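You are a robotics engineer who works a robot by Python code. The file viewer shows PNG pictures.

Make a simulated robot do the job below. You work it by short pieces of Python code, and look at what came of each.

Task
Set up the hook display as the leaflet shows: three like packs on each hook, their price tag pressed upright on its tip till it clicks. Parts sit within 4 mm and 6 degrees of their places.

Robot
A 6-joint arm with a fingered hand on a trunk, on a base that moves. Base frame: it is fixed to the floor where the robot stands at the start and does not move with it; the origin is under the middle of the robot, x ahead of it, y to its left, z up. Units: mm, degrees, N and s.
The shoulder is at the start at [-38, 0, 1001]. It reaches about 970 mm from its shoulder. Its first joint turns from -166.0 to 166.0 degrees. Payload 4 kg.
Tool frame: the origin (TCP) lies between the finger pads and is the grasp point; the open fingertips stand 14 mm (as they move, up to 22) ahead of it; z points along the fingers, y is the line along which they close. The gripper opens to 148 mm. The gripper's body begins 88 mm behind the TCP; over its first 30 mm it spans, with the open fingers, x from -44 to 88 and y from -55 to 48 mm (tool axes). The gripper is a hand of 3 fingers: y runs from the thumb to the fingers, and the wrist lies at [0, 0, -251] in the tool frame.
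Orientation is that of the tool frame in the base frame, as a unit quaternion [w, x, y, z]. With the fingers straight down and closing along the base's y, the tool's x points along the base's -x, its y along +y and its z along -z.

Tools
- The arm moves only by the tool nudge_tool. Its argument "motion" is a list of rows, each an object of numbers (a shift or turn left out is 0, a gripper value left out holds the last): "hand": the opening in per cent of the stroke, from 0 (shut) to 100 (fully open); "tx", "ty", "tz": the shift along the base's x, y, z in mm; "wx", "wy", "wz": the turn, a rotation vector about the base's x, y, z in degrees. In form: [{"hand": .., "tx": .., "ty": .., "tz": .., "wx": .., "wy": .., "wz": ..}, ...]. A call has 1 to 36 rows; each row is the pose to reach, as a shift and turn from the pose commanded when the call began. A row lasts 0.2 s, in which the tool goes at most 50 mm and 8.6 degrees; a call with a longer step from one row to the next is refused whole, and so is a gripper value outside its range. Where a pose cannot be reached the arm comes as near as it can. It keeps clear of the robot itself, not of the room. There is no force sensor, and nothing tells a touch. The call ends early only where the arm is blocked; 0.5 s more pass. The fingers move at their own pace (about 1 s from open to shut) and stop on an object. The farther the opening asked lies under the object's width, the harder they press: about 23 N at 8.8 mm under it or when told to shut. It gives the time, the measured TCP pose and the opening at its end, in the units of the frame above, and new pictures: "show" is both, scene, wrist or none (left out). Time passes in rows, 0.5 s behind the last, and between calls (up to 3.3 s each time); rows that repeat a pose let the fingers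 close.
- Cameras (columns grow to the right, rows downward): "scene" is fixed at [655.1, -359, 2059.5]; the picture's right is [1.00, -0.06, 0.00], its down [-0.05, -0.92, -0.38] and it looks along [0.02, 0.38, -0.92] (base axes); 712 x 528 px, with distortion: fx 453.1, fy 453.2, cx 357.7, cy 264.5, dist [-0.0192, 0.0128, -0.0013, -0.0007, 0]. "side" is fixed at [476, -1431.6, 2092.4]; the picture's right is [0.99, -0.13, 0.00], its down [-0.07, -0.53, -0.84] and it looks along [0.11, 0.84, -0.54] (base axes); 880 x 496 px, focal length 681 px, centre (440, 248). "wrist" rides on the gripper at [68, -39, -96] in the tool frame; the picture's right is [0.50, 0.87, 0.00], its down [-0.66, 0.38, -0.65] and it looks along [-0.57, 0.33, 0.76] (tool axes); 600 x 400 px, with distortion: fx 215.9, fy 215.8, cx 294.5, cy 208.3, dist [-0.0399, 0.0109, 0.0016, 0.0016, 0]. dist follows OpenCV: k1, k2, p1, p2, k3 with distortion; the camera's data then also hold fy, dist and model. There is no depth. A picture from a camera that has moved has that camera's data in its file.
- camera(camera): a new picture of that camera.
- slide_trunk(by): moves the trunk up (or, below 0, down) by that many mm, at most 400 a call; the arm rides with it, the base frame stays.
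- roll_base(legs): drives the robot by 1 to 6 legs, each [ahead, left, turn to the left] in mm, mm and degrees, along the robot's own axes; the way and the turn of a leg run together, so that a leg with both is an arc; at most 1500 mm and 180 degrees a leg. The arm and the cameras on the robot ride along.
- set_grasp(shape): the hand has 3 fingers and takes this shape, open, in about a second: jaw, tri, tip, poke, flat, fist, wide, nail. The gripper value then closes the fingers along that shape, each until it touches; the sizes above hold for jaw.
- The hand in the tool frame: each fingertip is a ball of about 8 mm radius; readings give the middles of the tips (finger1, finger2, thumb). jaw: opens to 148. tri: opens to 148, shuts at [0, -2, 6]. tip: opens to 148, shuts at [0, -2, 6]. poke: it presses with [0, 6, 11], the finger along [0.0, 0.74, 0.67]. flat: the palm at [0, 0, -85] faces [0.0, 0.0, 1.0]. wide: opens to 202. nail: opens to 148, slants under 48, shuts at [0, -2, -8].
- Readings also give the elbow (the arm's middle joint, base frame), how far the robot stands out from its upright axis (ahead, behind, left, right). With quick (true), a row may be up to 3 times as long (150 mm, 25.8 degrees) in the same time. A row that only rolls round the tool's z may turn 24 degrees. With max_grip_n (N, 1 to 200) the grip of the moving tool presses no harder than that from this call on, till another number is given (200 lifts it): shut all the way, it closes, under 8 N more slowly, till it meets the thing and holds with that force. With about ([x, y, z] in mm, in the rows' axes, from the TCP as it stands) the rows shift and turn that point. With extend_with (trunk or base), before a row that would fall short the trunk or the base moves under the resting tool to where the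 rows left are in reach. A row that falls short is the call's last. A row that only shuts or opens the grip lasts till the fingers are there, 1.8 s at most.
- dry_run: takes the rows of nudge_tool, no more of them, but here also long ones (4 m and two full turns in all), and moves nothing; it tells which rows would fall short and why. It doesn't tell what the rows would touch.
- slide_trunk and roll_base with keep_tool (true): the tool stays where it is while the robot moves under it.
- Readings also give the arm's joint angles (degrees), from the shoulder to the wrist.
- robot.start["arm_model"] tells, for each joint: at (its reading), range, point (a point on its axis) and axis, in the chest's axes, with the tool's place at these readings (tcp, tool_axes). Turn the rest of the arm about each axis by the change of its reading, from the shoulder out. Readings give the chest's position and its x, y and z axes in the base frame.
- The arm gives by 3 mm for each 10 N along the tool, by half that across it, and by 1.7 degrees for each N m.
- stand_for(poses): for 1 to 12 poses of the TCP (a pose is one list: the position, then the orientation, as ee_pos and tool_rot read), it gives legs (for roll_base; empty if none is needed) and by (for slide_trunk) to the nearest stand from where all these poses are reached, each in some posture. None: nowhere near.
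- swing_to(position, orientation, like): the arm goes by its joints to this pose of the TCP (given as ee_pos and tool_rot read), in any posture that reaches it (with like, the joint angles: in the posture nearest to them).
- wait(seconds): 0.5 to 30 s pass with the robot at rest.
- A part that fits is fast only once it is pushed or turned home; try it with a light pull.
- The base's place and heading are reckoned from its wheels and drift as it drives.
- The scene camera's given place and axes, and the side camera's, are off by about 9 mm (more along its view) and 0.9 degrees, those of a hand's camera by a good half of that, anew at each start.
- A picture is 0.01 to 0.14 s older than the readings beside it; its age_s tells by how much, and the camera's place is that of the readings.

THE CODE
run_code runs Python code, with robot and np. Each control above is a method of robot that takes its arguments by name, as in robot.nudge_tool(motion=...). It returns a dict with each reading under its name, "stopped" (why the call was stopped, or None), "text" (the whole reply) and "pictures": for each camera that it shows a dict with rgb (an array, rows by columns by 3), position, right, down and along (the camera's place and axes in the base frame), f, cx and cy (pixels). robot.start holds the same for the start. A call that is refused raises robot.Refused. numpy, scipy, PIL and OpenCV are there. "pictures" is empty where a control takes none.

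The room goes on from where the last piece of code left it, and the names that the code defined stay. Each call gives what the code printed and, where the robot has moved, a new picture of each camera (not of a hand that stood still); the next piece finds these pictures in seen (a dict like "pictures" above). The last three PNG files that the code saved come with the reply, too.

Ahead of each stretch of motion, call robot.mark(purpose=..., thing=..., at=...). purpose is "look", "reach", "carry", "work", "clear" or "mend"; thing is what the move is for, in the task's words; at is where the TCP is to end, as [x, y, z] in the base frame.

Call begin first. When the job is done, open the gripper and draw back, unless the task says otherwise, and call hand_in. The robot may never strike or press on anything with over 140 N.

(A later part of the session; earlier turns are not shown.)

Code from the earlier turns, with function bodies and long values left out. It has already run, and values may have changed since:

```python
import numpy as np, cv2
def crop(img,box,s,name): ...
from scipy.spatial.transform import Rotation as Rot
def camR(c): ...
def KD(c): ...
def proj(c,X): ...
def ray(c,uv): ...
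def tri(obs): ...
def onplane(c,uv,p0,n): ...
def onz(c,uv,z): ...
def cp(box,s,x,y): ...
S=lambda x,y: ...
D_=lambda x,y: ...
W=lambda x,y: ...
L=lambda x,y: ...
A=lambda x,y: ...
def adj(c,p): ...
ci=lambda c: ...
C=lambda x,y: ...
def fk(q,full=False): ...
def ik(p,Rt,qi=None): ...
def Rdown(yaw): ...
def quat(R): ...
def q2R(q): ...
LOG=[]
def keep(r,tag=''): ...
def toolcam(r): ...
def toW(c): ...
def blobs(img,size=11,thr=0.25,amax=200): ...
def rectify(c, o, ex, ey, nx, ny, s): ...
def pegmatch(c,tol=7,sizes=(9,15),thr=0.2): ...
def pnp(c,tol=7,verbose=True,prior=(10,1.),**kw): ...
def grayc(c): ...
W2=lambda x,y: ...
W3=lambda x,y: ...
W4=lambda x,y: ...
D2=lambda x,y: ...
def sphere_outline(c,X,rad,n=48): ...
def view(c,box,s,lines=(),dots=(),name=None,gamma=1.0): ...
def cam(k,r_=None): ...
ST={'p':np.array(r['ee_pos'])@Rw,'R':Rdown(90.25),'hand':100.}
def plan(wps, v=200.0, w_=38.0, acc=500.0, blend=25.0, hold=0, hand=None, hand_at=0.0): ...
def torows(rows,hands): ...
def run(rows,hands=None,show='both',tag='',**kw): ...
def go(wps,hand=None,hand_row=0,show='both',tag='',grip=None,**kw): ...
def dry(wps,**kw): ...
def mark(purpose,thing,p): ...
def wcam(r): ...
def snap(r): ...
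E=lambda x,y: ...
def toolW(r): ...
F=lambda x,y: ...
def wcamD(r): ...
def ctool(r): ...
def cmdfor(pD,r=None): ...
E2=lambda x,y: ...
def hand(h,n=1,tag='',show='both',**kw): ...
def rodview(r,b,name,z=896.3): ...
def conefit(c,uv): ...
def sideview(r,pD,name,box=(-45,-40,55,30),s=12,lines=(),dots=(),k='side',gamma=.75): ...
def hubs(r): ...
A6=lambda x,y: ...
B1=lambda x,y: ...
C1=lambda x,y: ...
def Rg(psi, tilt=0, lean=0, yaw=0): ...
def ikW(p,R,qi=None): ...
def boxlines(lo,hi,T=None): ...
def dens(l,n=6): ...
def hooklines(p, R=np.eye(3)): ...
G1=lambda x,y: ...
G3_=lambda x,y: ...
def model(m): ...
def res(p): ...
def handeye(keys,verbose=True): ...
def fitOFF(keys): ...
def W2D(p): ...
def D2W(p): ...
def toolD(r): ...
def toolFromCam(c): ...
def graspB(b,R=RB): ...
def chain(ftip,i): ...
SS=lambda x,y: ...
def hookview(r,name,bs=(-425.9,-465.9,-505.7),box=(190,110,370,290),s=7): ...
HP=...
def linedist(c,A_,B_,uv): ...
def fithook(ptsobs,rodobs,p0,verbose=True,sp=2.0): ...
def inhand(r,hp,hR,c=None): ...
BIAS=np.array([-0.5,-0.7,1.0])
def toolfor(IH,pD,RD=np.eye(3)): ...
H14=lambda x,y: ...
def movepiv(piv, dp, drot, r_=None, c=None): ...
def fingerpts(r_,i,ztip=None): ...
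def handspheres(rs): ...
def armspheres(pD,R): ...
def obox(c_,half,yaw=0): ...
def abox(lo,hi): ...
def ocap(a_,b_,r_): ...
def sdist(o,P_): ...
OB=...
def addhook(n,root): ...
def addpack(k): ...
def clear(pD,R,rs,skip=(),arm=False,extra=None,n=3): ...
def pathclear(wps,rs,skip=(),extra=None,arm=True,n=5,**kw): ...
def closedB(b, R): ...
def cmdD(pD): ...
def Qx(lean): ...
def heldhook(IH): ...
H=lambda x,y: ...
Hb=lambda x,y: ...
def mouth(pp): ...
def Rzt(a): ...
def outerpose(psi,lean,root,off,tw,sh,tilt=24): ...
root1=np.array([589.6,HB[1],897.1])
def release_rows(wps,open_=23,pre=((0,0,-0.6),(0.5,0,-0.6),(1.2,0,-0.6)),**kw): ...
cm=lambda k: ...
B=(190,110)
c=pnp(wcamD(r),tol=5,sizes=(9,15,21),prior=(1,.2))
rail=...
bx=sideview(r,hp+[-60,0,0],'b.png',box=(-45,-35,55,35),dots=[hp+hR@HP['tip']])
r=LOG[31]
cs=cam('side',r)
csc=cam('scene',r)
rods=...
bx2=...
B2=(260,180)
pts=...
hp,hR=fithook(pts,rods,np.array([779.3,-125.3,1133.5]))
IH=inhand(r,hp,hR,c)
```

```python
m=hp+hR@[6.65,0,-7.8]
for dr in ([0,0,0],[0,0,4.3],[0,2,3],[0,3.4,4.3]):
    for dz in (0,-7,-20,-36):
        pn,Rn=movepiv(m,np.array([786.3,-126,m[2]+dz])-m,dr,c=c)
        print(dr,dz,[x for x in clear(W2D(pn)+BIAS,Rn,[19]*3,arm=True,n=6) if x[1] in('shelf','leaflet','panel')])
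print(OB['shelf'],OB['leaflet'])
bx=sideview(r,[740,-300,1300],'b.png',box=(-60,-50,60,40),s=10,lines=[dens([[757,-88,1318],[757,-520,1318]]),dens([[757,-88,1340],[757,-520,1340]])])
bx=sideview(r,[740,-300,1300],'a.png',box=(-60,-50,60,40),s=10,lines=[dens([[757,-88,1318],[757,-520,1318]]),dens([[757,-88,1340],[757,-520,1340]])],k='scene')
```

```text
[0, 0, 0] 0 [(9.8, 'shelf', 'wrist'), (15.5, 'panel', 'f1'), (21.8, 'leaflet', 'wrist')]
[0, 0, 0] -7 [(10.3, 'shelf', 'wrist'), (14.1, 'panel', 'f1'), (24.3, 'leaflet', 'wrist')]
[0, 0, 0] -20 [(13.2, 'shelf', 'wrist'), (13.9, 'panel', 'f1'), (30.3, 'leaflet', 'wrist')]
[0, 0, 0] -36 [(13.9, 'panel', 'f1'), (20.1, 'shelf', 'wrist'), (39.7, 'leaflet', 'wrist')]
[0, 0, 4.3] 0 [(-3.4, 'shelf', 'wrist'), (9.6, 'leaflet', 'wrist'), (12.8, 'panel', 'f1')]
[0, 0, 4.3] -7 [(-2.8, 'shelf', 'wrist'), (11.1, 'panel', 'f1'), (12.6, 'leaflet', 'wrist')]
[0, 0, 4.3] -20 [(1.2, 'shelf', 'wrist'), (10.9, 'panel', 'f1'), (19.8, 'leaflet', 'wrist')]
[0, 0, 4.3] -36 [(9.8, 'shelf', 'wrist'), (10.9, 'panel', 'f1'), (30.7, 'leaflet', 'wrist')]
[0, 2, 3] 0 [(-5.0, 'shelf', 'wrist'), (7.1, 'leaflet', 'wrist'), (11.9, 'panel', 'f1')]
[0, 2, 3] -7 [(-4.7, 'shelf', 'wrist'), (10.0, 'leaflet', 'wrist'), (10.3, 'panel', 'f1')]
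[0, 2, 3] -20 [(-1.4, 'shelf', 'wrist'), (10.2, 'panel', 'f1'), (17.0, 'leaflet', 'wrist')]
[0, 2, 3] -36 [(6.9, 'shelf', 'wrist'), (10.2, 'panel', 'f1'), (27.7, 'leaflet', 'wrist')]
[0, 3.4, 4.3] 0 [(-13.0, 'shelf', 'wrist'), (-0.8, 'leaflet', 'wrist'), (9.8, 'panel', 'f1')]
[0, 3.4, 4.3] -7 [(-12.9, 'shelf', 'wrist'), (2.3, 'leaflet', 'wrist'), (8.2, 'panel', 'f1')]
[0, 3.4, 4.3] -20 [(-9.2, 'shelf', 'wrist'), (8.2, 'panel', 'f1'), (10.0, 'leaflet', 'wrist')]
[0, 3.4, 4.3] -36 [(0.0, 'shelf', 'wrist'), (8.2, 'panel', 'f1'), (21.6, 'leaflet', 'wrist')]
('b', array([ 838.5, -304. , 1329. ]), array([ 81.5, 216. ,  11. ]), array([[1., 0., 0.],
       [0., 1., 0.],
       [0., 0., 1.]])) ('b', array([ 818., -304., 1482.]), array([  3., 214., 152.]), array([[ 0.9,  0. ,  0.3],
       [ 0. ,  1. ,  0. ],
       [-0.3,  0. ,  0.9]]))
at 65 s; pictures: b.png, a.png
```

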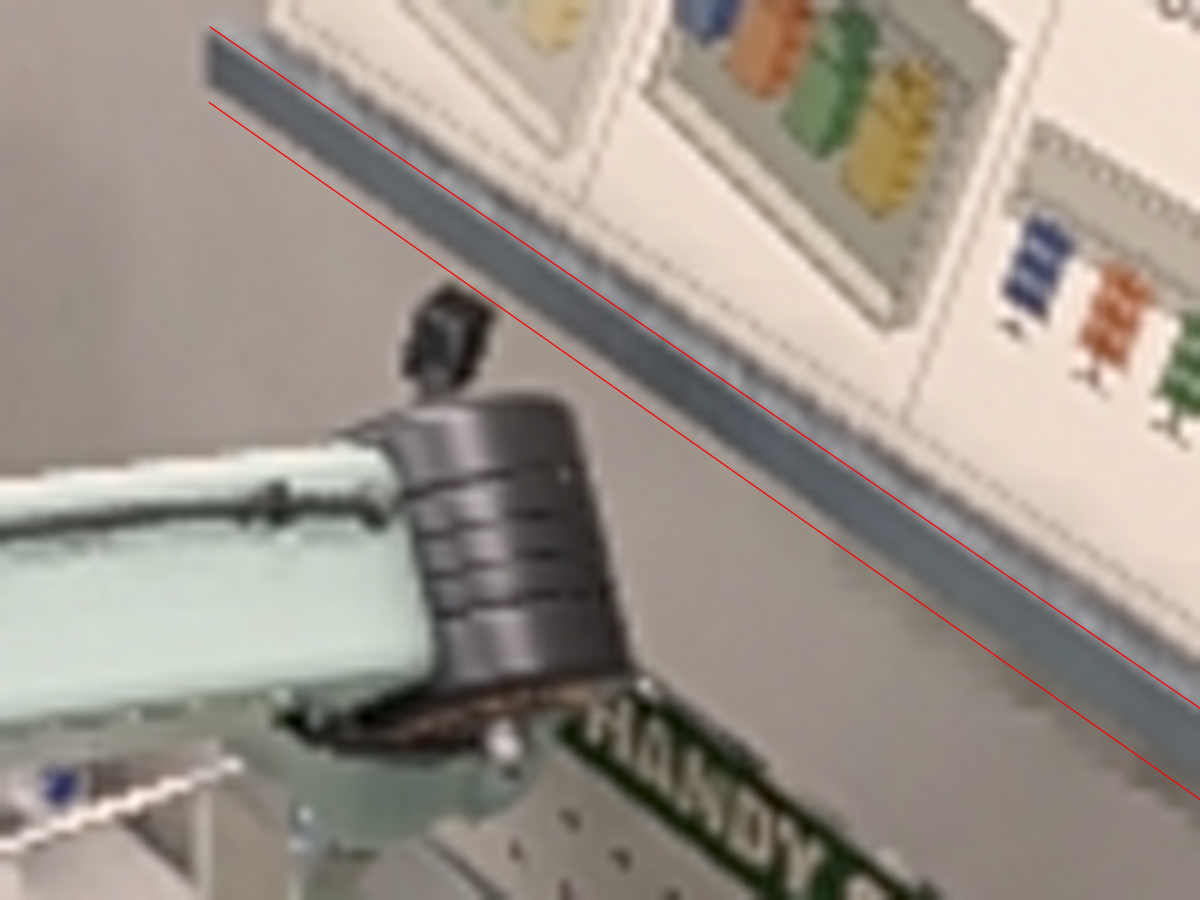

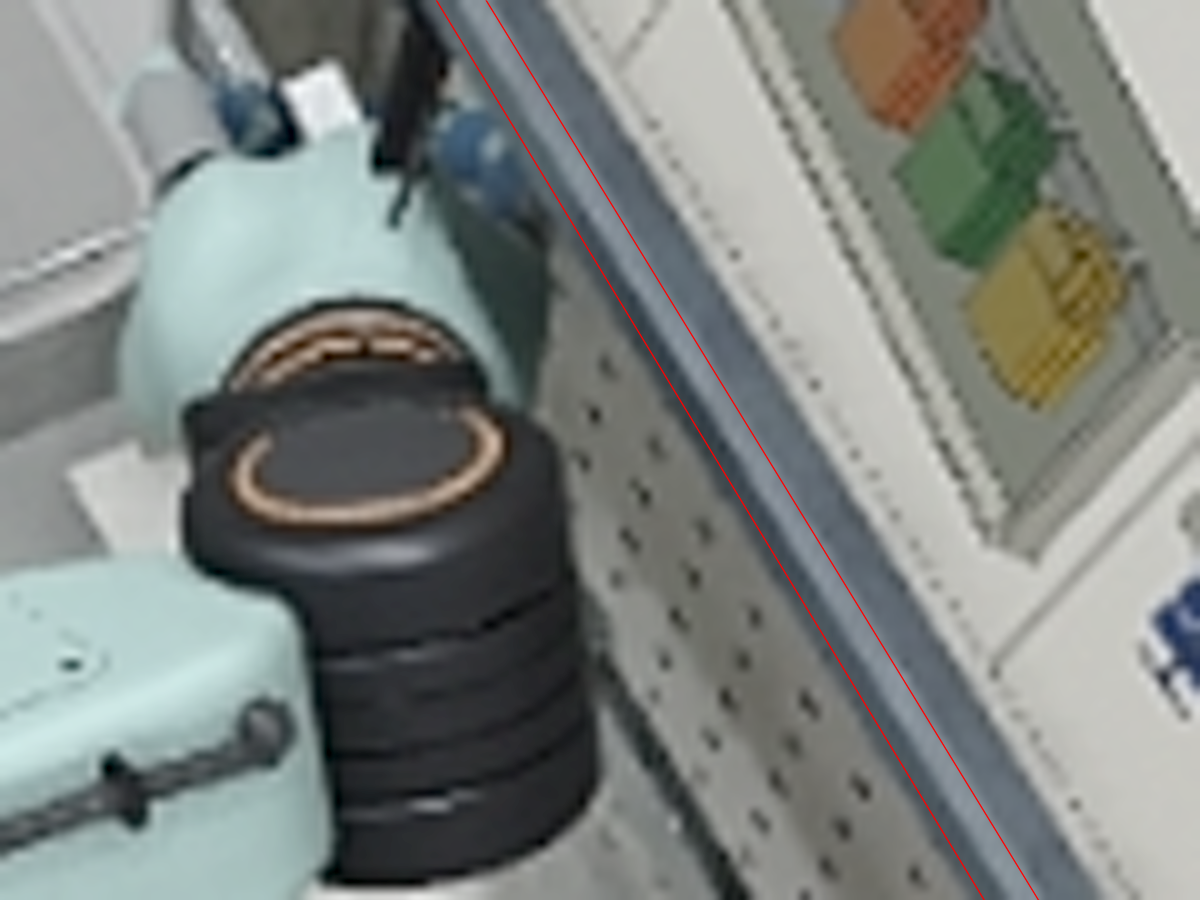

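```python
p1,R1=movepiv(m,np.array([786.2,-126,1119.5])-m,[0,0.8,3],c=c)
p2,R2=movepiv(hp,np.array([779.5,-126,1096.8])-hp,[0,2.4,4],c=c)
print(p1-ST['p'],p2-p1)
mark('carry','hook',p2)
r=go([(p1,R1,25),(p2,R2,25)],tag='hook1 seated',blend=2); snap(r)
c=pnp(wcamD(r),tol=5,sizes=(9,15,21),prior=(1,.2))
p,Rt=toolFromCam(c); hp=p+Rt@IH[0]; hR=Rt@IH[1]; print(hp,np.degrees(Rot.from_matrix(hR).as_rotvec()))
view(c,(190,110,370,290),7,[proj(c,l) for l in rail+[dens(x) for x in hooklines([779.5,-126,1097.3])]],[],name='a.png',gamma=.9)
bx=sideview(r,hp+[-60,0,0],'b.png',box=(-45,-35,55,35),dots=[[663,-126,1096],[663,-246,1096]]); print(bx)
```

```text
[ 0.3 -0.6 -5.9] [  0.5  -0.1 -30.1]
[32] hook1 seated t=67.2 rows=10 cmd [ 773.9 -129.5 1094. ] meas-cmd [-0.4 -0.9  1.7] rot [-0.15, 0.08, -0.34] gap 23.9 stopped None
pnp n 19 / 22 rms 0.25 d [0.23, 0.61, -0.94, -0.12, -0.08, -0.11] sd [0.14, 0.12, 0.08, 0.03, 0.06, 0.03]
[ 779.1 -125.9 1097.4] [-0.1 -2.  -0.3]
(393, 207, 493, 277)
at 67 s; pictures: scene, wrist, side, a.png, b.png
```

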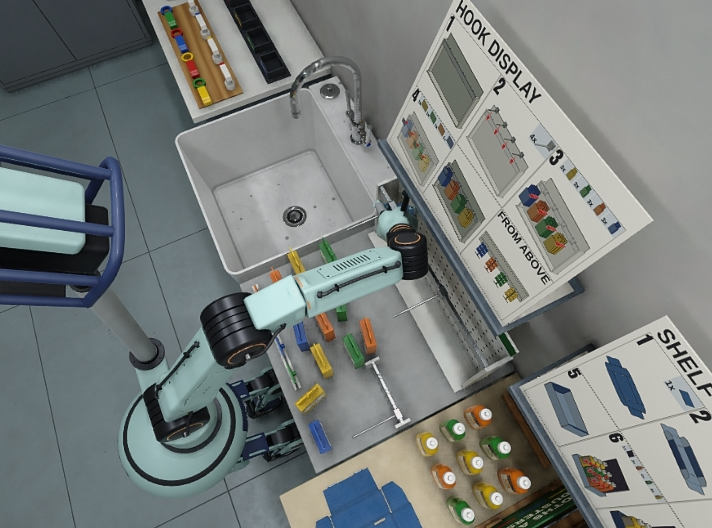

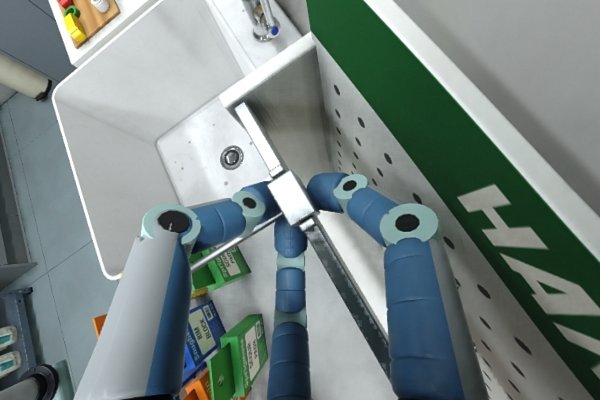

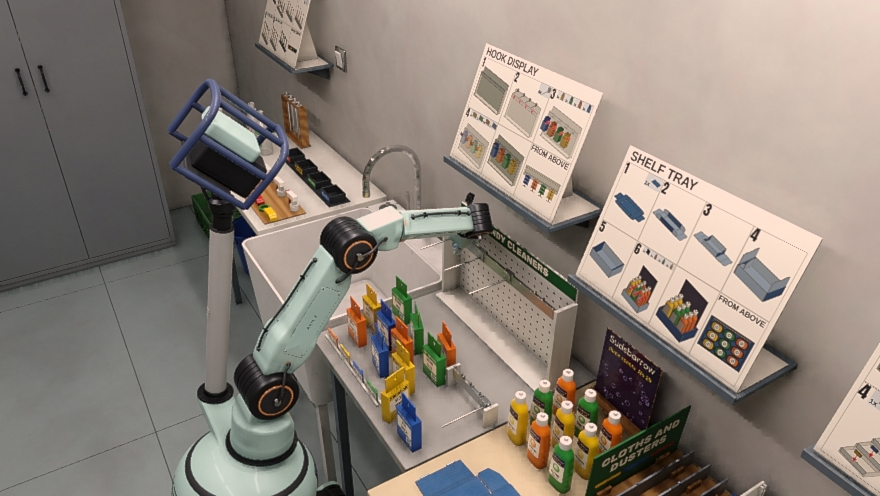

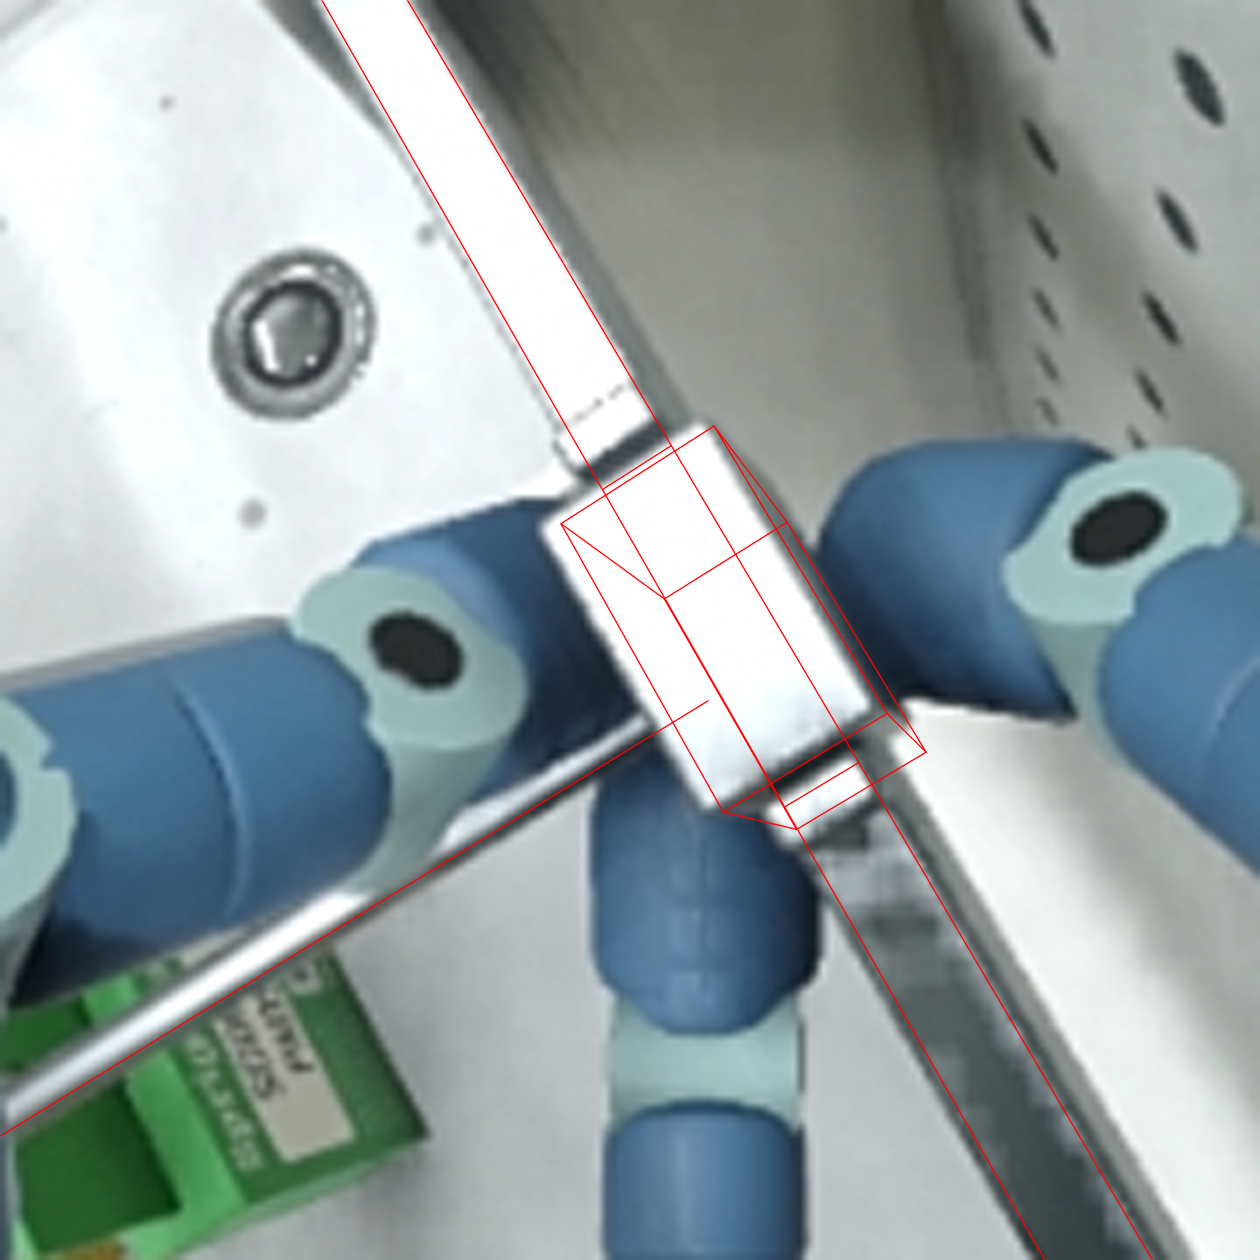

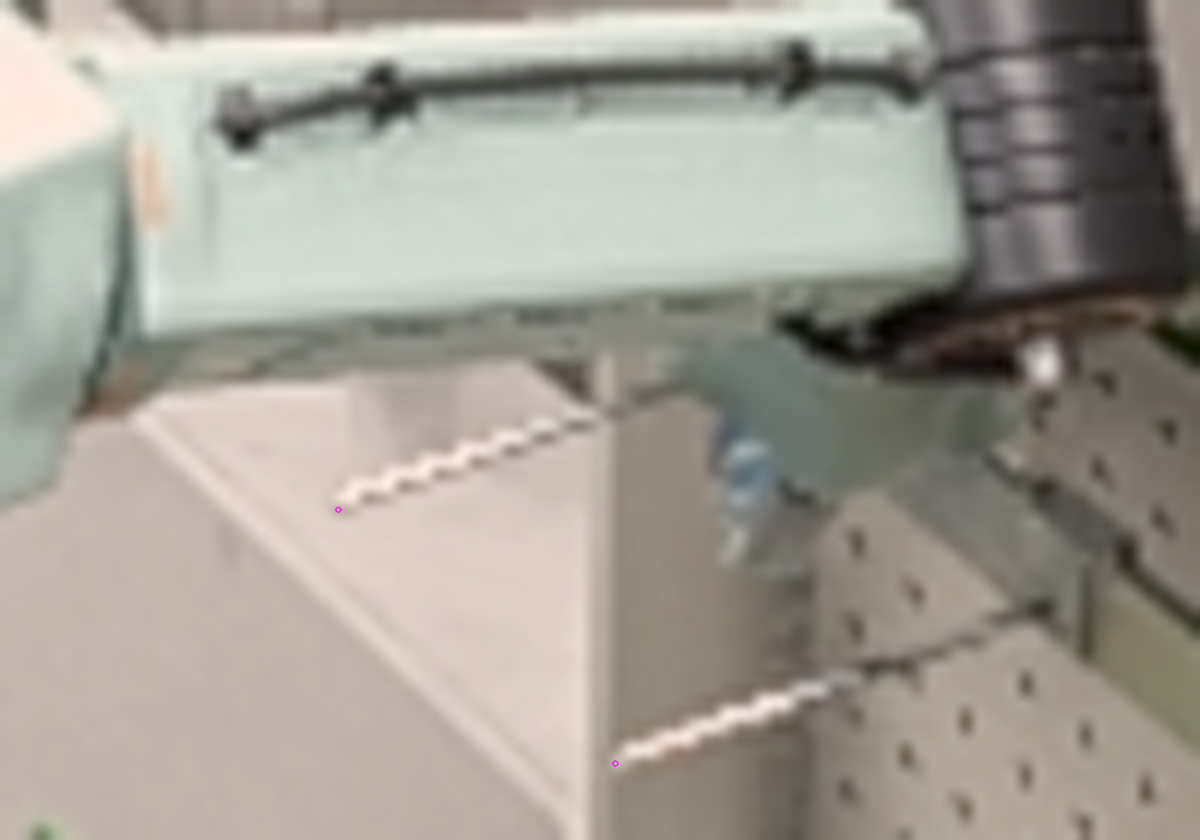

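```python
addhook('D1',[779.5,-126,1097.3])
root4=np.array([589.6,-545.3,897.1]); LEAN4=48
print(OB['sadS4'][1],OB['endR'][1:3],OB['endL'][1:3])
K4=[outerpose(60,LEAN4,root4,o,t,s) for o,t,s in (([-1,0,4],14,8),([-1.8,0,2],8,5),([-2.5,0,-.3],3,2),([-1.4,0,-.8],0,.8))]
K1=[outerpose(-60,-48,root1,o,-t,-s) for o,t,s in (([-1,0,4],14,8),([-1.8,0,2],8,5),([-2.5,0,-.3],3,2),([-1.4,0,-.8],0,.8))]
for (p,R),rs in zip(K4,(25,21,16,14)):
    print(clear(p,R,[rs]*3,arm=True,n=7))
    print('  tips',(p+np.array([[.866*rs,.5*rs,6],[-.866*rs,.5*rs,6],[0,-rs,6]])@R.T).round(1).tolist())
print(armspheres(*K4[0])[3:])
pre4=K4[0][0]+Qx(LEAN4)@[-2,0,30]
# placing
IH4=(K4[3][1].T@(root4-K4[3][0]),K4[3][1].T)
for pit in (0,-6,-11):
    Rr_=Qx(LEAN4)@Rot.from_euler('y',pit,degrees=True).as_matrix()@Qx(LEAN4).T
    pT,RT_=toolfor((IH4[0],IH4[1]@Rr_),[778.8,-486,1133],np.eye(3))
    print(pit,clear(W2D(pT)+BIAS,RT_,[17]*3,arm=True,n=5),armspheres(W2D(pT),RT_)[3].round())
```

```text
[ 595.9 -545.3  903.6] (array([ 596. , -569.5,  884.5]), array([20. ,  4. , 30.5])) (array([ 596. , -402. ,  884.5]), array([20. ,  4. , 30.5]))
[(1.6, 'endR', 'th'), (2.3, 'sadS4', 'f2'), (2.6, 'rodS4', 'th'), (3.1, 'tabY2', 'roll'), (4.9, 'srail', 'f2'), (10.0, 'table', 'f1'), (17.1, 'tabG3', 'roll')]
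  tips [[584.7, -524.4, 876.4], [613.2, -535.1, 907.2], [575.2, -555.7, 904.7]]
[(-1.8, 'sadS4', 'f2'), (-0.5, 'endR', 'th'), (0.8, 'srail', 'f2'), (3.5, 'tabY2', 'roll'), (3.8, 'rodS4', 'th'), (11.2, 'table', 'f1'), (20.6, 'tabG3', 'roll')]
  tips [[583.1, -532.2, 878.2], [609.2, -538.6, 902.6], [578.4, -557.9, 903.5]]
[(-7.5, 'sadS4', 'f2'), (-4.9, 'srail', 'f2'), (-0.8, 'endR', 'th'), (3.3, 'rodS4', 'th'), (4.4, 'tabY2', 'roll'), (13.6, 'table', 'f1'), (21.0, 'tabY3', 'wrist')]
  tips [[582.9, -540.3, 880.7], [604.1, -543.3, 898.2], [581.6, -559.2, 900.8]]
[(-8.4, 'sadS4', 'f2'), (-5.8, 'srail', 'f2'), (-0.6, 'endR', 'th'), (3.0, 'rodS4', 'th'), (5.4, 'tabY2', 'roll'), (14.9, 'table', 'f1'), (20.2, 'tabY3', 'wrist')]
  tips [[584.2, -543.2, 882.0], [603.4, -544.9, 896.7], [584.2, -559.4, 900.0]]
(array([   7.4,    8.3,    0. ,  134.5, -105. ,   39.1,   32.4]), np.float64(2.4087054014214884e-13))
0 [(3.2, 'rail', 'f1'), (21.1, 'panel', 'f2'), (30.2, 'shelf', 'wrist'), (42.6, 'sideR', 'th'), (43.3, 'leaflet', 'wrist')] [ -1.  13.   0.  80. -54.  58. -47.]
-6 [(4.0, 'rail', 'f1'), (6.1, 'shelf', 'wrist'), (15.2, 'panel', 'f2'), (19.4, 'leaflet', 'wrist'), (43.4, 'sideR', 'th')] [ -2.  17.   0.  73. -52.  66. -50.]
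-11 [(-14.3, 'shelf', 'wrist'), (-0.2, 'leaflet', 'wrist'), (4.7, 'rail', 'f1'), (10.4, 'panel', 'f2'), (44.2, 'sideR', 'th')] [ -2.  21.   0.  66. -50.  73. -53.]
at 67 s; pictures: none, as the robot has not moved
```

```python
def cl(p,R,rs,keys,arm=True):
    d={k:(v,n) for v,k,n in clear(p,R,[rs]*3,arm=arm,n=60)}; return [d[k][0] for k in keys]
for lean in (36,40,44,48):
  for tilt in (20,24,28):
    K=[outerpose(60,lean,root4,o,t,s,tilt) for o,t,s in (([-1,0,4],14,8),([-1.8,0,2],8,5),([-2.5,0,-.3],3,2))]
    print(lean,tilt,[cl(p,R,rs,('endR','rodS4','sadS4','srail','tabY2','tabY3')) for (p,R),rs in zip(K,(25,21,16))])
addhook('S1',root1)
print('hook1',[cl(p,R,rs,('endL','rodS1','sadS1','srail')) for (p,R),rs in zip(K1,(25,21,16))])
OB.pop('sadS1');OB.pop('rodS1')
for i in (27,28,29,30): print(i,LOG[i]['finger_gap'],LOG[i]['fingertips'])
```

```text
36 20 [[1.0, 1.6, 2.5, 4.2, 41.3, 44.5], [-1.1, 3.1, -1.6, 1.0, 40.6, 50.6], [-1.3, 3.0, -7.3, -4.7, 39.9, 47.6]]
36 24 [[0.4, 1.9, 2.3, 3.9, 40.1, 41.2], [-1.5, 3.4, -1.8, 0.8, 40.3, 38.6], [-1.8, 3.2, -7.5, -4.9, 40.5, 36.0]]
36 28 [[-0.2, 2.2, 1.9, 3.6, 36.2, 32.4], [-1.8, 3.7, -2.1, 0.5, 37.6, 30.6], [-2.2, 3.4, -7.7, -5.1, 39.3, 28.9]]
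40 20 [[1.4, 1.8, 2.5, 4.9, 30.6, 42.7], [-0.8, 3.2, -1.6, 1.0, 29.6, 45.2], [-1.1, 3.0, -7.3, -4.7, 28.6, 41.7]]
40 24 [[0.7, 2.1, 2.3, 4.7, 27.5, 35.8], [-1.2, 3.5, -1.8, 0.8, 28.4, 32.8], [-1.3, 3.2, -7.5, -4.9, 29.1, 29.7]]
40 28 [[0.0, 2.3, 1.9, 4.5, 23.3, 26.0], [-1.6, 3.7, -2.1, 0.5, 24.8, 23.5], [-1.7, 3.4, -7.7, -5.1, 26.5, 21.1]]
44 20 [[1.8, 2.1, 2.5, 5.1, 20.2, 41.7], [-0.4, 3.4, -1.6, 1.0, 18.9, 41.1], [-0.8, 3.1, -7.3, -4.7, 17.4, 37.3]]
44 24 [[1.1, 2.3, 2.3, 4.9, 15.1, 31.8], [-0.9, 3.6, -1.8, 0.8, 15.8, 28.2], [-1.1, 3.3, -7.5, -4.9, 16.8, 24.5]]
44 28 [[0.4, 2.6, 1.9, 4.5, 10.5, 21.0], [-1.3, 3.8, -2.1, 0.5, 11.9, 17.8], [-1.4, 3.5, -7.7, -5.1, 13.6, 14.6]]
48 20 [[2.4, 2.5, 2.5, 5.1, 9.0, 41.4], [0.0, 3.6, -1.6, 1.0, 7.8, 38.7], [-0.5, 3.1, -7.3, -4.7, 6.5, 34.4]]
48 24 [[1.6, 2.6, 2.3, 4.9, 3.1, 29.4], [-0.5, 3.8, -1.8, 0.8, 3.5, 25.3], [-0.8, 3.3, -7.5, -4.9, 4.4, 21.0]]
48 28 [[0.8, 2.9, 1.9, 4.5, -2.4, 17.7], [-0.9, 4.0, -2.1, 0.5, -1.0, 13.9], [-1.1, 3.5, -7.7, -5.1, 0.8, 9.9]]
hook1 [[1.3, 2.6, 1.9, 4.9], [-0.8, 3.8, -2.2, 0.8], [-1.1, 3.3, -7.9, -4.9]]
27 33.3 [[22.3, 12.2, 5.9], [-21.8, 12.6, 5.8], [-0.3, -25.0, 6.0]]
28 23.1 [[17.0, 9.9, 5.3], [-9.9, 3.0, 0.5], [-0.5, -12.8, 3.2]]
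29 23.6 [[18.2, 9.6, 4.3], [-8.3, 3.6, 0.8], [1.0, -12.2, 1.9]]
30 22.8 [[16.6, 9.2, 4.8], [-8.5, 3.9, 1.7], [1.0, -12.2, 1.9]]
at 67 s; pictures: none, as the robot has not moved
```

```python
LEAN4=43
K4=[outerpose(60,LEAN4,root4,o,t,s,23) for o,t,s in (([-1,0,4],14,8.5),([-1.8,0,2],8,5.5),([-2.5,0,-.5],3,2.3),([-1.4,0,-1.2],0,1))]
pre4=K4[0][0]+Qx(LEAN4)@[-2,0,30]
p0=ST['p'].copy()
wps=[(p0+Qx(-48)@[-1,0,42],None,110),(np.array([700,-225,1160.]),Rg(-35,22,-28)),(np.array([620,-400,1120.]),Rg(20,24,15)),(cmdD(pre4)+[0,10,50],K4[0][1]),(cmdD(pre4),K4[0][1],100)]
print(pathclear(wps,[25]*3,n=9,blend=20,w_=41))
rows,hs=release_rows(wps,blend=20,w_=41); print(len(rows))
print(robot.dry_run(motion=torows(rows,[None]*len(rows)))['text'])
qq=[armspheres(W2D(p),R)[3].round() for p,R in rows[::3]]; print(np.array(qq))
```

```text
([(-6.7, 'shelf', 'wrist', 1), (2.6, 'srail', 'f1', 24), (2.8, 'sadD1', 'f1', 0), (5.9, 'panel', 'f1', 0), (6.1, 'rail', 'f1', 1), (9.4, 'sadS4', 'th', 25), (9.9, 'bodyY3', 'cam', 25), (10.7, 'leaflet', 'wrist', 1), (11.2, 'rodD1', 'f2', 0)], 26)
29
every row is in reach
fingertips at the last pose, as now bent (base frame): [[733.0, -237.0, 900.0], [751.0, -239.0, 921.0], [738.0, -257.0, 918.0]]
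[[ -1.  20.   0.  72.  51.  65.  49.]
 [ -1.  20.   0.  71.  51.  67.  49.]
 [  2.  14.   0.  73.  43.  69.  43.]
 [  2.   2.   0.  82.  29.  65.  30.]
 [  3.   0.   0.  82.  16.  70.  15.]
 [  2.  -3.   0.  87.   2.  67.  -1.]
 [  3. -10.   0.  99. -11.  58. -16.]
 [  3. -10.   0. 112. -30.  47. -19.]
 [  4.  -6.   0. 126. -64.  38.  -4.]
 [  6.   2.   0. 133. -88.  35.  17.]]
at 67 s; pictures: scene, wrist, side
```

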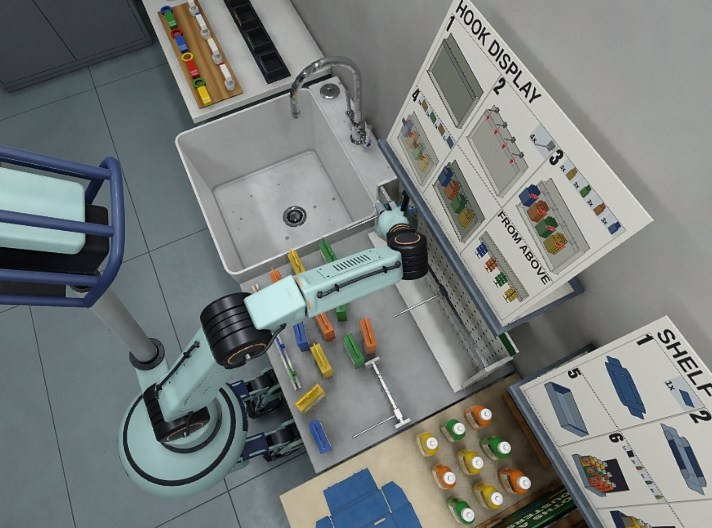

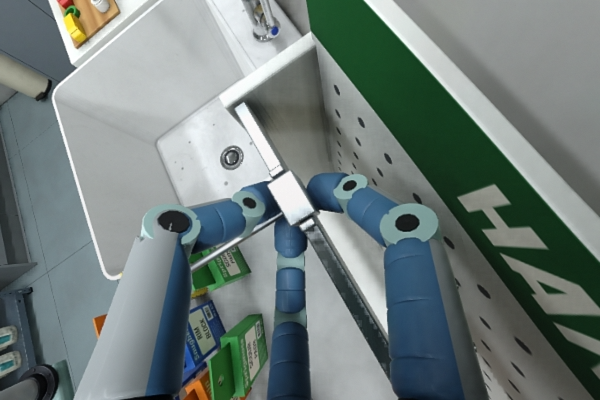

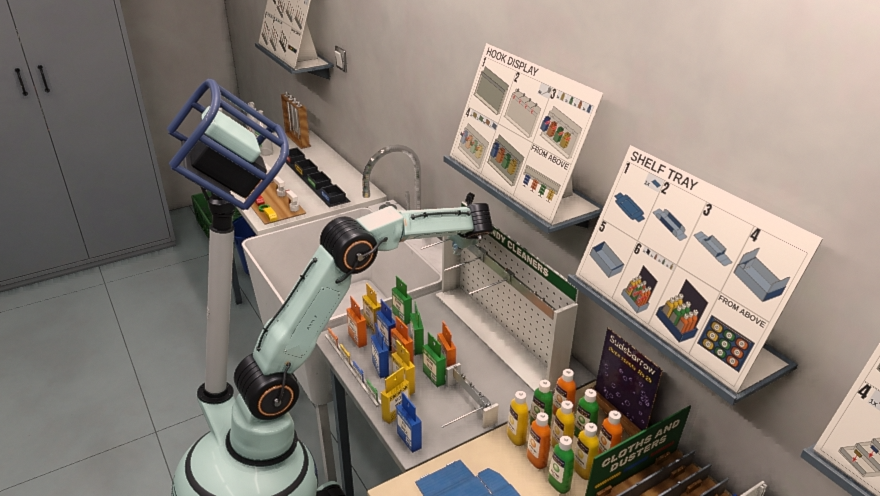

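```python
Rb=Qx(-48)@Rot.from_euler('y',-8,degrees=True).as_matrix()@Qx(-48).T@ST['R']
pre4=K4[0][0]+Qx(LEAN4)@[-1,0,24]+[0,0,4]
wps=[(p0+Qx(-48)@[-2,0,42],Rb,110),(np.array([700,-225,1160.]),Rg(-35,24,-28)),(np.array([620,-400,1120.]),Rg(20,24,15)),(cmdD(pre4)+[6,0,55],K4[0][1]),(cmdD(pre4),K4[0][1],100)]
pc=pathclear(wps,[25]*3,n=9,blend=20,w_=41); print(pc)
rows,hs=release_rows(wps,blend=20,w_=41); print(len(rows))
if pc[0][0][0]>-2:
    mark('clear','hook',wps[1][0])
    n1=10
    r=run(rows,hs,tag='before hook4') if False else None
```

```text
([(-0.5, 'srail', 'f1', 25), (2.6, 'sadD1', 'f1', 0), (5.6, 'rail', 'f1', 1), (6.4, 'shelf', 'wrist', 0), (7.7, 'panel', 'f1', 0), (8.4, 'sadS4', 'th', 26), (11.2, 'rodD1', 'f2', 0), (14.2, 'bodyY3', 'cam', 26), (16.0, 'tabG3', 'palm', 26)], 27)
30
at 67 s; pictures: none, as the robot has not moved
```

```python
w1=[(p0+Qx(-48)@[-2,0,42],Rb,110)]
w2=[(np.array([700,-225,1160.]),Rg(-35,24,-28)),(np.array([615,-400,1120.]),Rg(20,24,15)),(cmdD(pre4)+[-1,0,55],K4[0][1]),(cmdD(pre4),K4[0][1],100)]
pc=pathclear(w1+w2,[25]*3,n=9,blend=20,w_=41); print(pc)
assert pc[0][0][0]>2
rows,hs=release_rows(w1,w_=41)
mark('clear','hook',w1[0][0])
r=run(rows,hs,show=None,tag='released hook1')
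mark('reach','hook',w2[-1][0])
r=go(w2,blend=20,w_=41,tag='before hook4'); snap(r)
hookview(r,'a.png',bs=(-545.3,))
sideview(r,[720,-180,1097],'b.png',box=(-45,-35,55,35),dots=[[663,-126,1096],[663,-246,1096],[779.5,-126,1097.3]])
```

```text
([(1.6, 'srail', 'f1', 26), (2.6, 'sadD1', 'f1', 0), (5.6, 'rail', 'f1', 1), (6.4, 'shelf', 'wrist', 0), (7.7, 'panel', 'f1', 0), (8.4, 'sadS4', 'th', 26), (11.2, 'rodD1', 'f2', 0), (14.2, 'bodyY3', 'cam', 26), (16.0, 'tabG3', 'palm', 26)], 27)
Traceback (most recent call last):
  File "code79", line 4, in <module>
    assert pc[0][0][0]>2
           ^^^^^^^^^^^^^
AssertionError
at 67 s; pictures: none, as the robot has not moved
```

```python
print(OB['srail'][1:3])
pre4=K4[0][0]+Qx(LEAN4)@[-3.5,0,26]+[0,0,3]
w2=[(np.array([700,-225,1160.]),Rg(-35,24,-28)),(np.array([615,-400,1120.]),Rg(20,24,15)),(cmdD(pre4)+[-1,0,55],K4[0][1]),(cmdD(pre4),K4[0][1],100)]
pc=pathclear(w1+w2,[25]*3,n=9,blend=20,w_=41); print(pc)
assert pc[0][0][0]>2
rows,hs=release_rows(w1,w_=41)
mark('clear','hook',w1[0][0])
r=run(rows,hs,show=None,tag='released hook1')
mark('reach','hook',w2[-1][0])
r=go(w2,blend=20,w_=41,tag='before hook4'); snap(r)
hookview(r,'a.png',bs=(-545.3,))
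sideview(r,[720,-180,1097],'b.png',box=(-45,-35,55,35),dots=[[663,-126,1096],[663,-246,1096],[779.5,-126,1097.3]])
```

```text
(array([ 596.8, -486. ,  903.5]), array([ 3.2, 80. , 15.5]))
([(2.6, 'sadD1', 'f1', 0), (4.1, 'srail', 'f1', 26), (5.6, 'rail', 'f1', 1), (6.4, 'shelf', 'wrist', 0), (7.7, 'panel', 'f1', 0), (10.8, 'sadS4', 'th', 26), (11.2, 'rodD1', 'f2', 0), (11.9, 'bodyY3', 'cam', 26), (15.7, 'tabG3', 'palm', 26)], 27)
[33] released hook1 t=69.7 rows=7 cmd [ 771.9 -160.7 1122.1] meas-cmd [-0.7 -2.4  1.6] rot [-0.21, -0.08, -0.09] gap 33.4 stopped None
[34] before hook4 t=74.9 rows=25 cmd [ 581.8 -517.9  915.9] meas-cmd [ 0.4 -1.2  1.6] rot [-0.25, -0.12, -0.15] gap 34.2 stopped None
tips D [[581.2, -504.6, 900.3], [608.6, -518.0, 929.7], [571.1, -537.6, 926.9]]
at 75 s; pictures: scene, wrist, side, a.png, b.png
```

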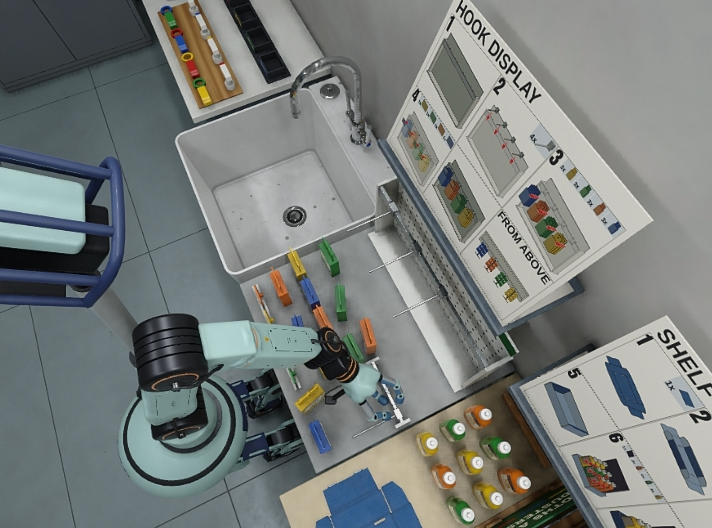

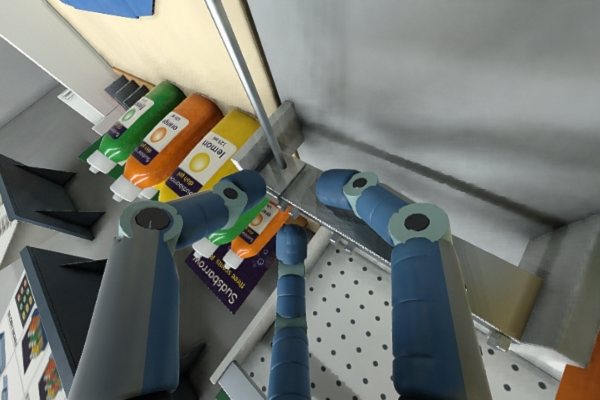

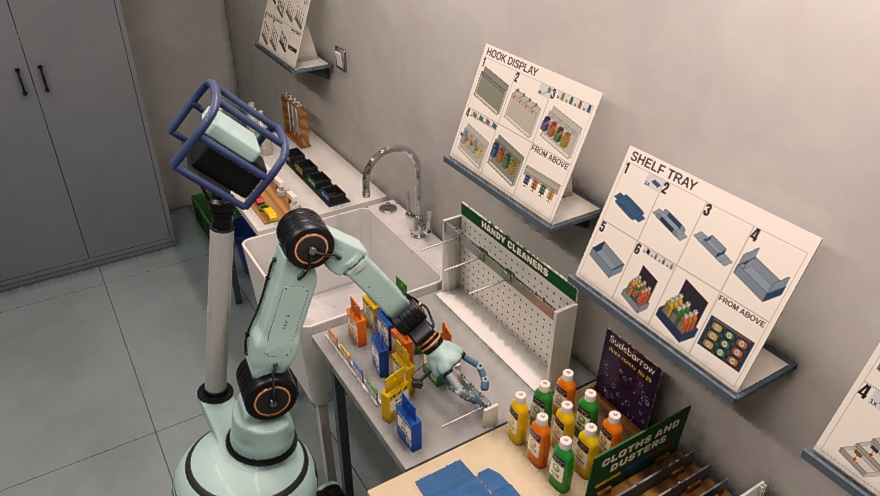

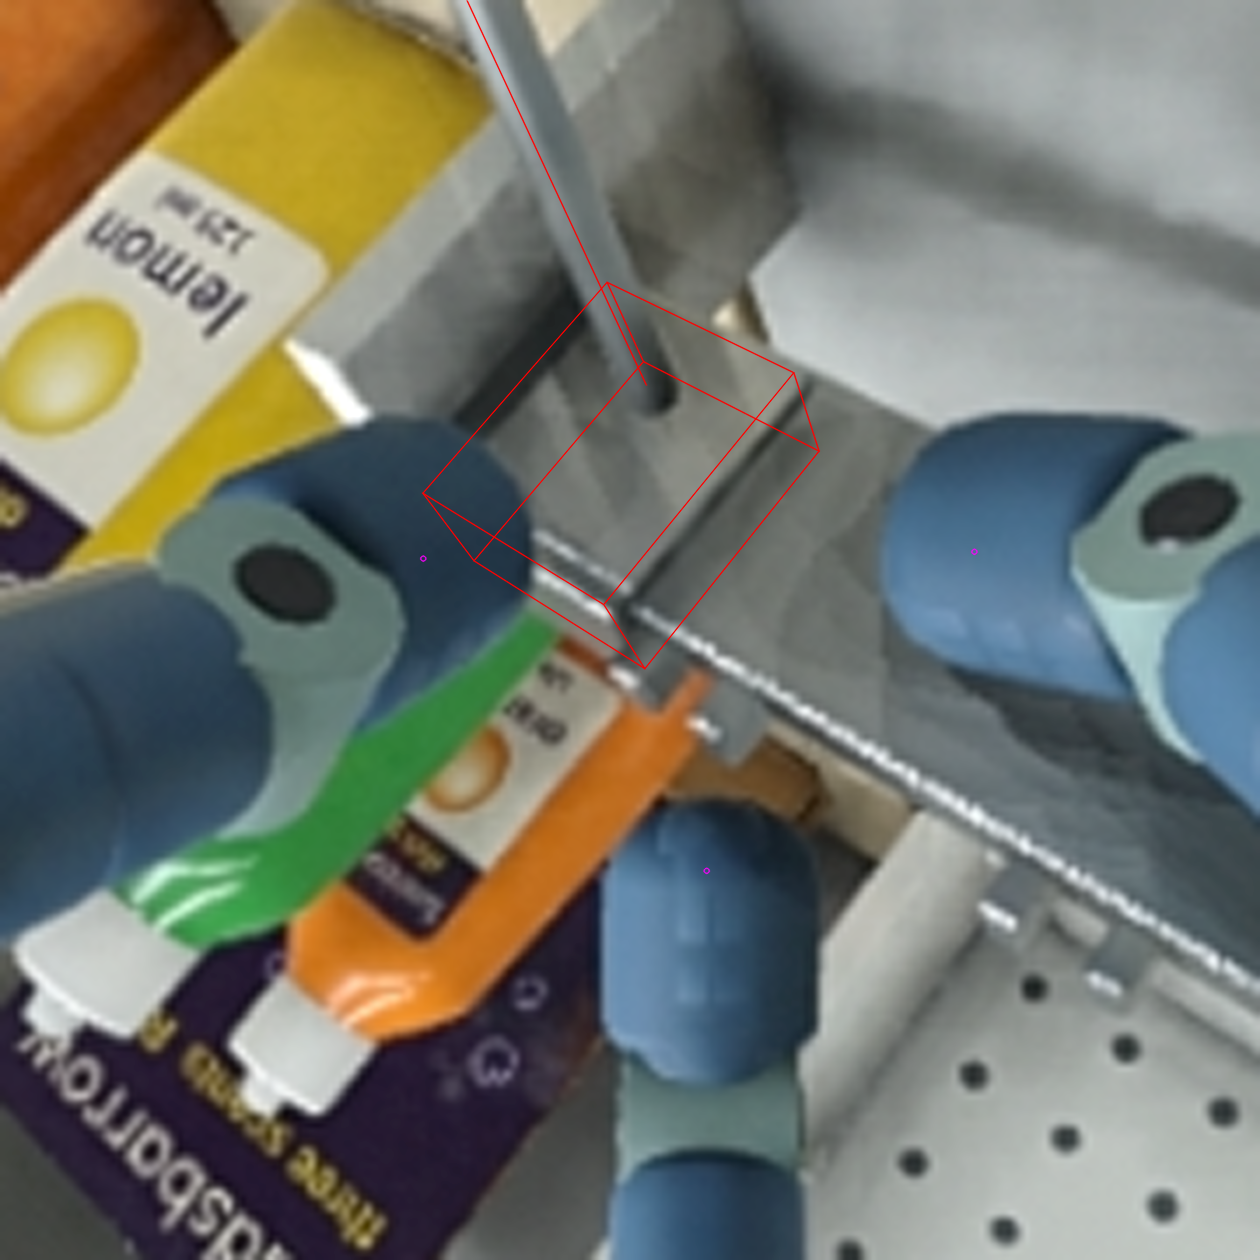

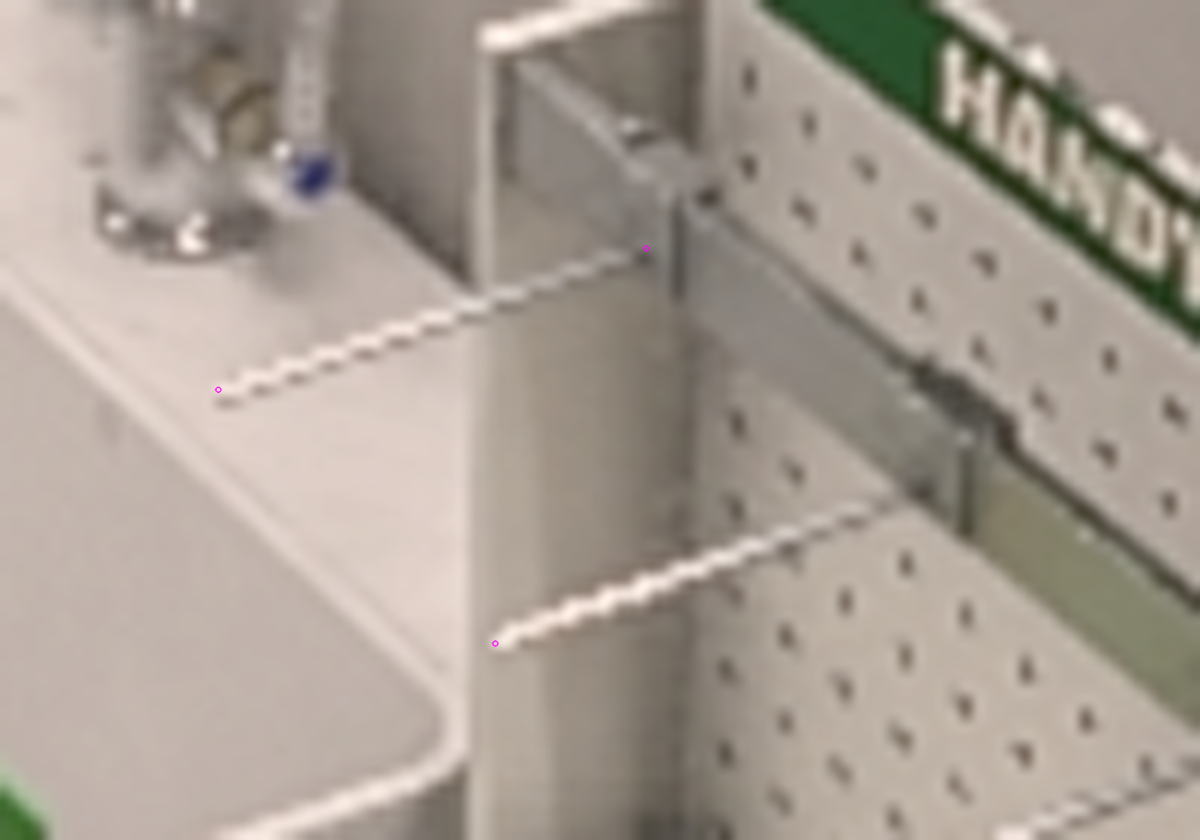

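```python
r=LOG[34]
c=pnp(wcamD(r),tol=5,sizes=(9,15,21),prior=(1,.2))
p,Rt=toolFromCam(c); print('tool-cmd',p-(W2D(ST['p'])+BIAS), 'rep',toolD(r)[0]-(W2D(ST['p'])+BIAS))
print('root on a=589.5',onplane(c,cp(B,7,652,388),[589.5,0,0],[1,0,0]))
print('rod on z=897',onz(c,cp(B,7,490,0),897), 'on b', onplane(c,cp(B,7,490,0),[0,-545.3,0],[0,1,0]))
print('bfl',onplane(c,cp(B,7,797,378),[589.5,0,0],[1,0,0]))
view(c,(200,0,380,240),5,[proj(c,dens(l)) for l in hooklines(root4)],name='a.png')
```

```text
pnp n 34 / 34 rms 0.14 d [-0.04, -0.32, -0.93, -0.13, -0.08, -0.14] sd [0.22, 0.54, 0.88, 0.03, 0.14, 0.08]
tool-cmd [-0.4 -0.5  0.1] rep [-0.2  0.1  0.8]
root on a=589.5 [ 589.5 -545.6  896.3]
rod on z=897 [ 542.2 -542.1  897. ] on b [ 544.9 -545.3  895.1]
bfl [ 589.5 -533.6  888.6]
at 75 s; pictures: a.png
```

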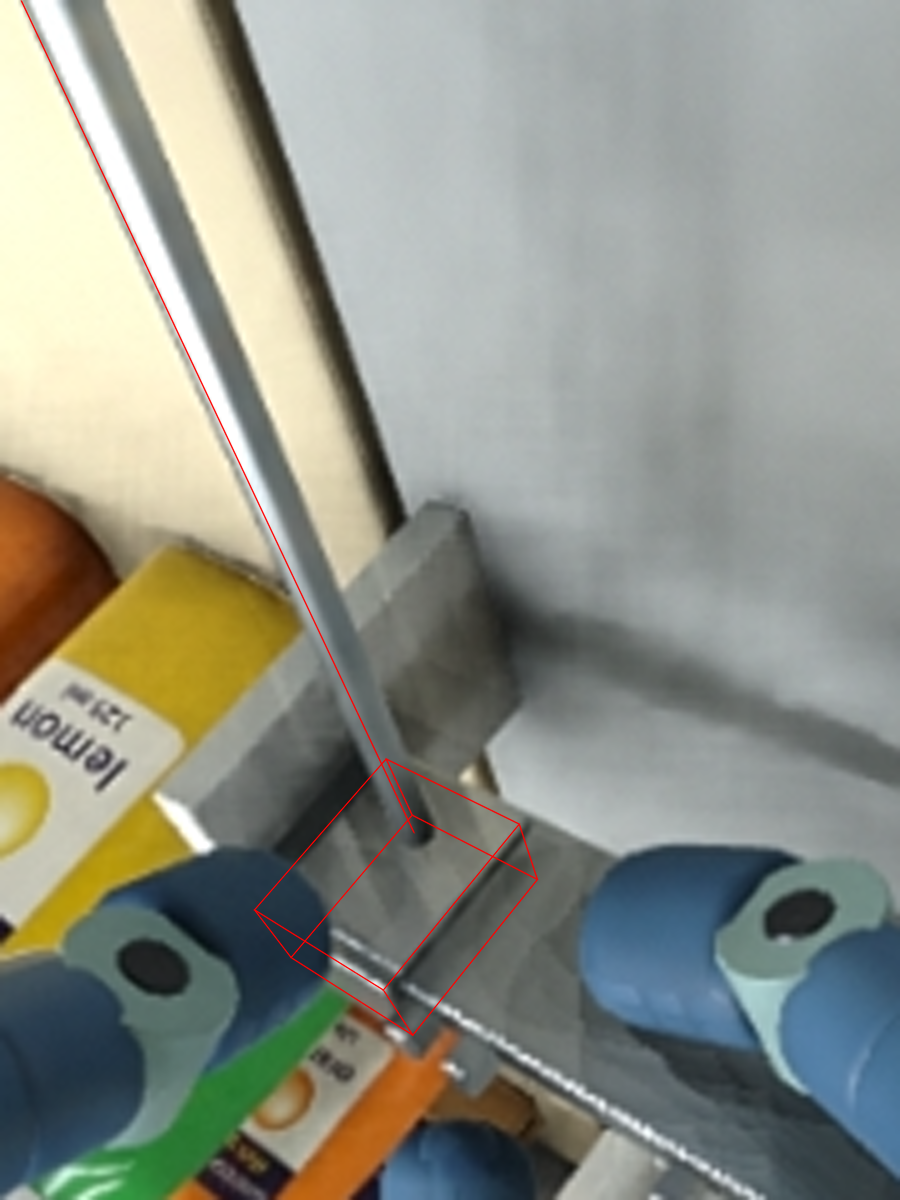

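```python
root4=np.array([589.8,-545.2,896.3])
K4=[outerpose(60,LEAN4,root4,o,t,s,23) for o,t,s in (([-1,0,4],14,8.5),([-1.8,0,2],8,5.5),([-2.5,0,-.3],3,2.3),([-1.4,0,-0.9],0,.8))]
KW=[(cmdD(p),R) for p,R in K4]
rows=plan([(KW[0][0],KW[0][1],70)])
mid=lambda A,B_,t:(A[0]+(B_[0]-A[0])*t,Rot.from_rotvec(Rot.from_matrix(B_[1]@A[1].T).as_rotvec()*t).as_matrix()@A[1])
rows2=[KW[1],mid(KW[1],KW[2],.5),KW[2],KW[2]]; hs=[None]*len(rows)+[None,19,None,13]
mark('reach','hook',KW[3][0])
r=run(rows+rows2,hs,tag='half close hook4',max_grip_n=14); snap(r)
c=pnp(wcamD(r),tol=5,sizes=(9,15,21),prior=(1,.2))
p,Rt=toolFromCam(c); print('tool-cmd',p-(W2D(ST['p'])+BIAS)); print(r['fingertips'])
tp=p+np.array(r['fingertips'])@Rt.T; print(tp, (tp-root4)@Qx(LEAN4))
view(c,(190,110,370,290),7,[proj(c,dens(l)) for l in hooklines(root4)],[proj(c,x)[0] for x in tp],name='a.png',gamma=.8)
sideview(r,root4,'b.png')
```

```text
[35] half close hook4 t=77.5 rows=7 cmd [ 584.1 -544.7  890. ] meas-cmd [ 1.3 -0.5  2.4] rot [0.07, -0.13, 0.11] gap 20.8 stopped None
pnp n 18 / 18 rms 0.12 d [-0.98, 0.07, -1.24, -0.19, -0.01, -0.25] sd [0.36, 0.9, 1.04, 0.04, 0.16, 0.14]
tool-cmd [-0.1 -0.3  0.3]
[[8.6, 2.2, 2.1], [-17.0, 11.4, 6.2], [0.2, -12.5, 3.6]]
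[[ 582.5 -541.5  888.7]
 [ 608.4 -541.7  897.8]
 [ 582.1 -555.1  899. ]] [[-7.3  7.8 -3. ]
 [18.6  1.5  3.5]
 [-7.7 -9.1 -4.7]]
at 78 s; pictures: scene, wrist, side, a.png, b.png
```

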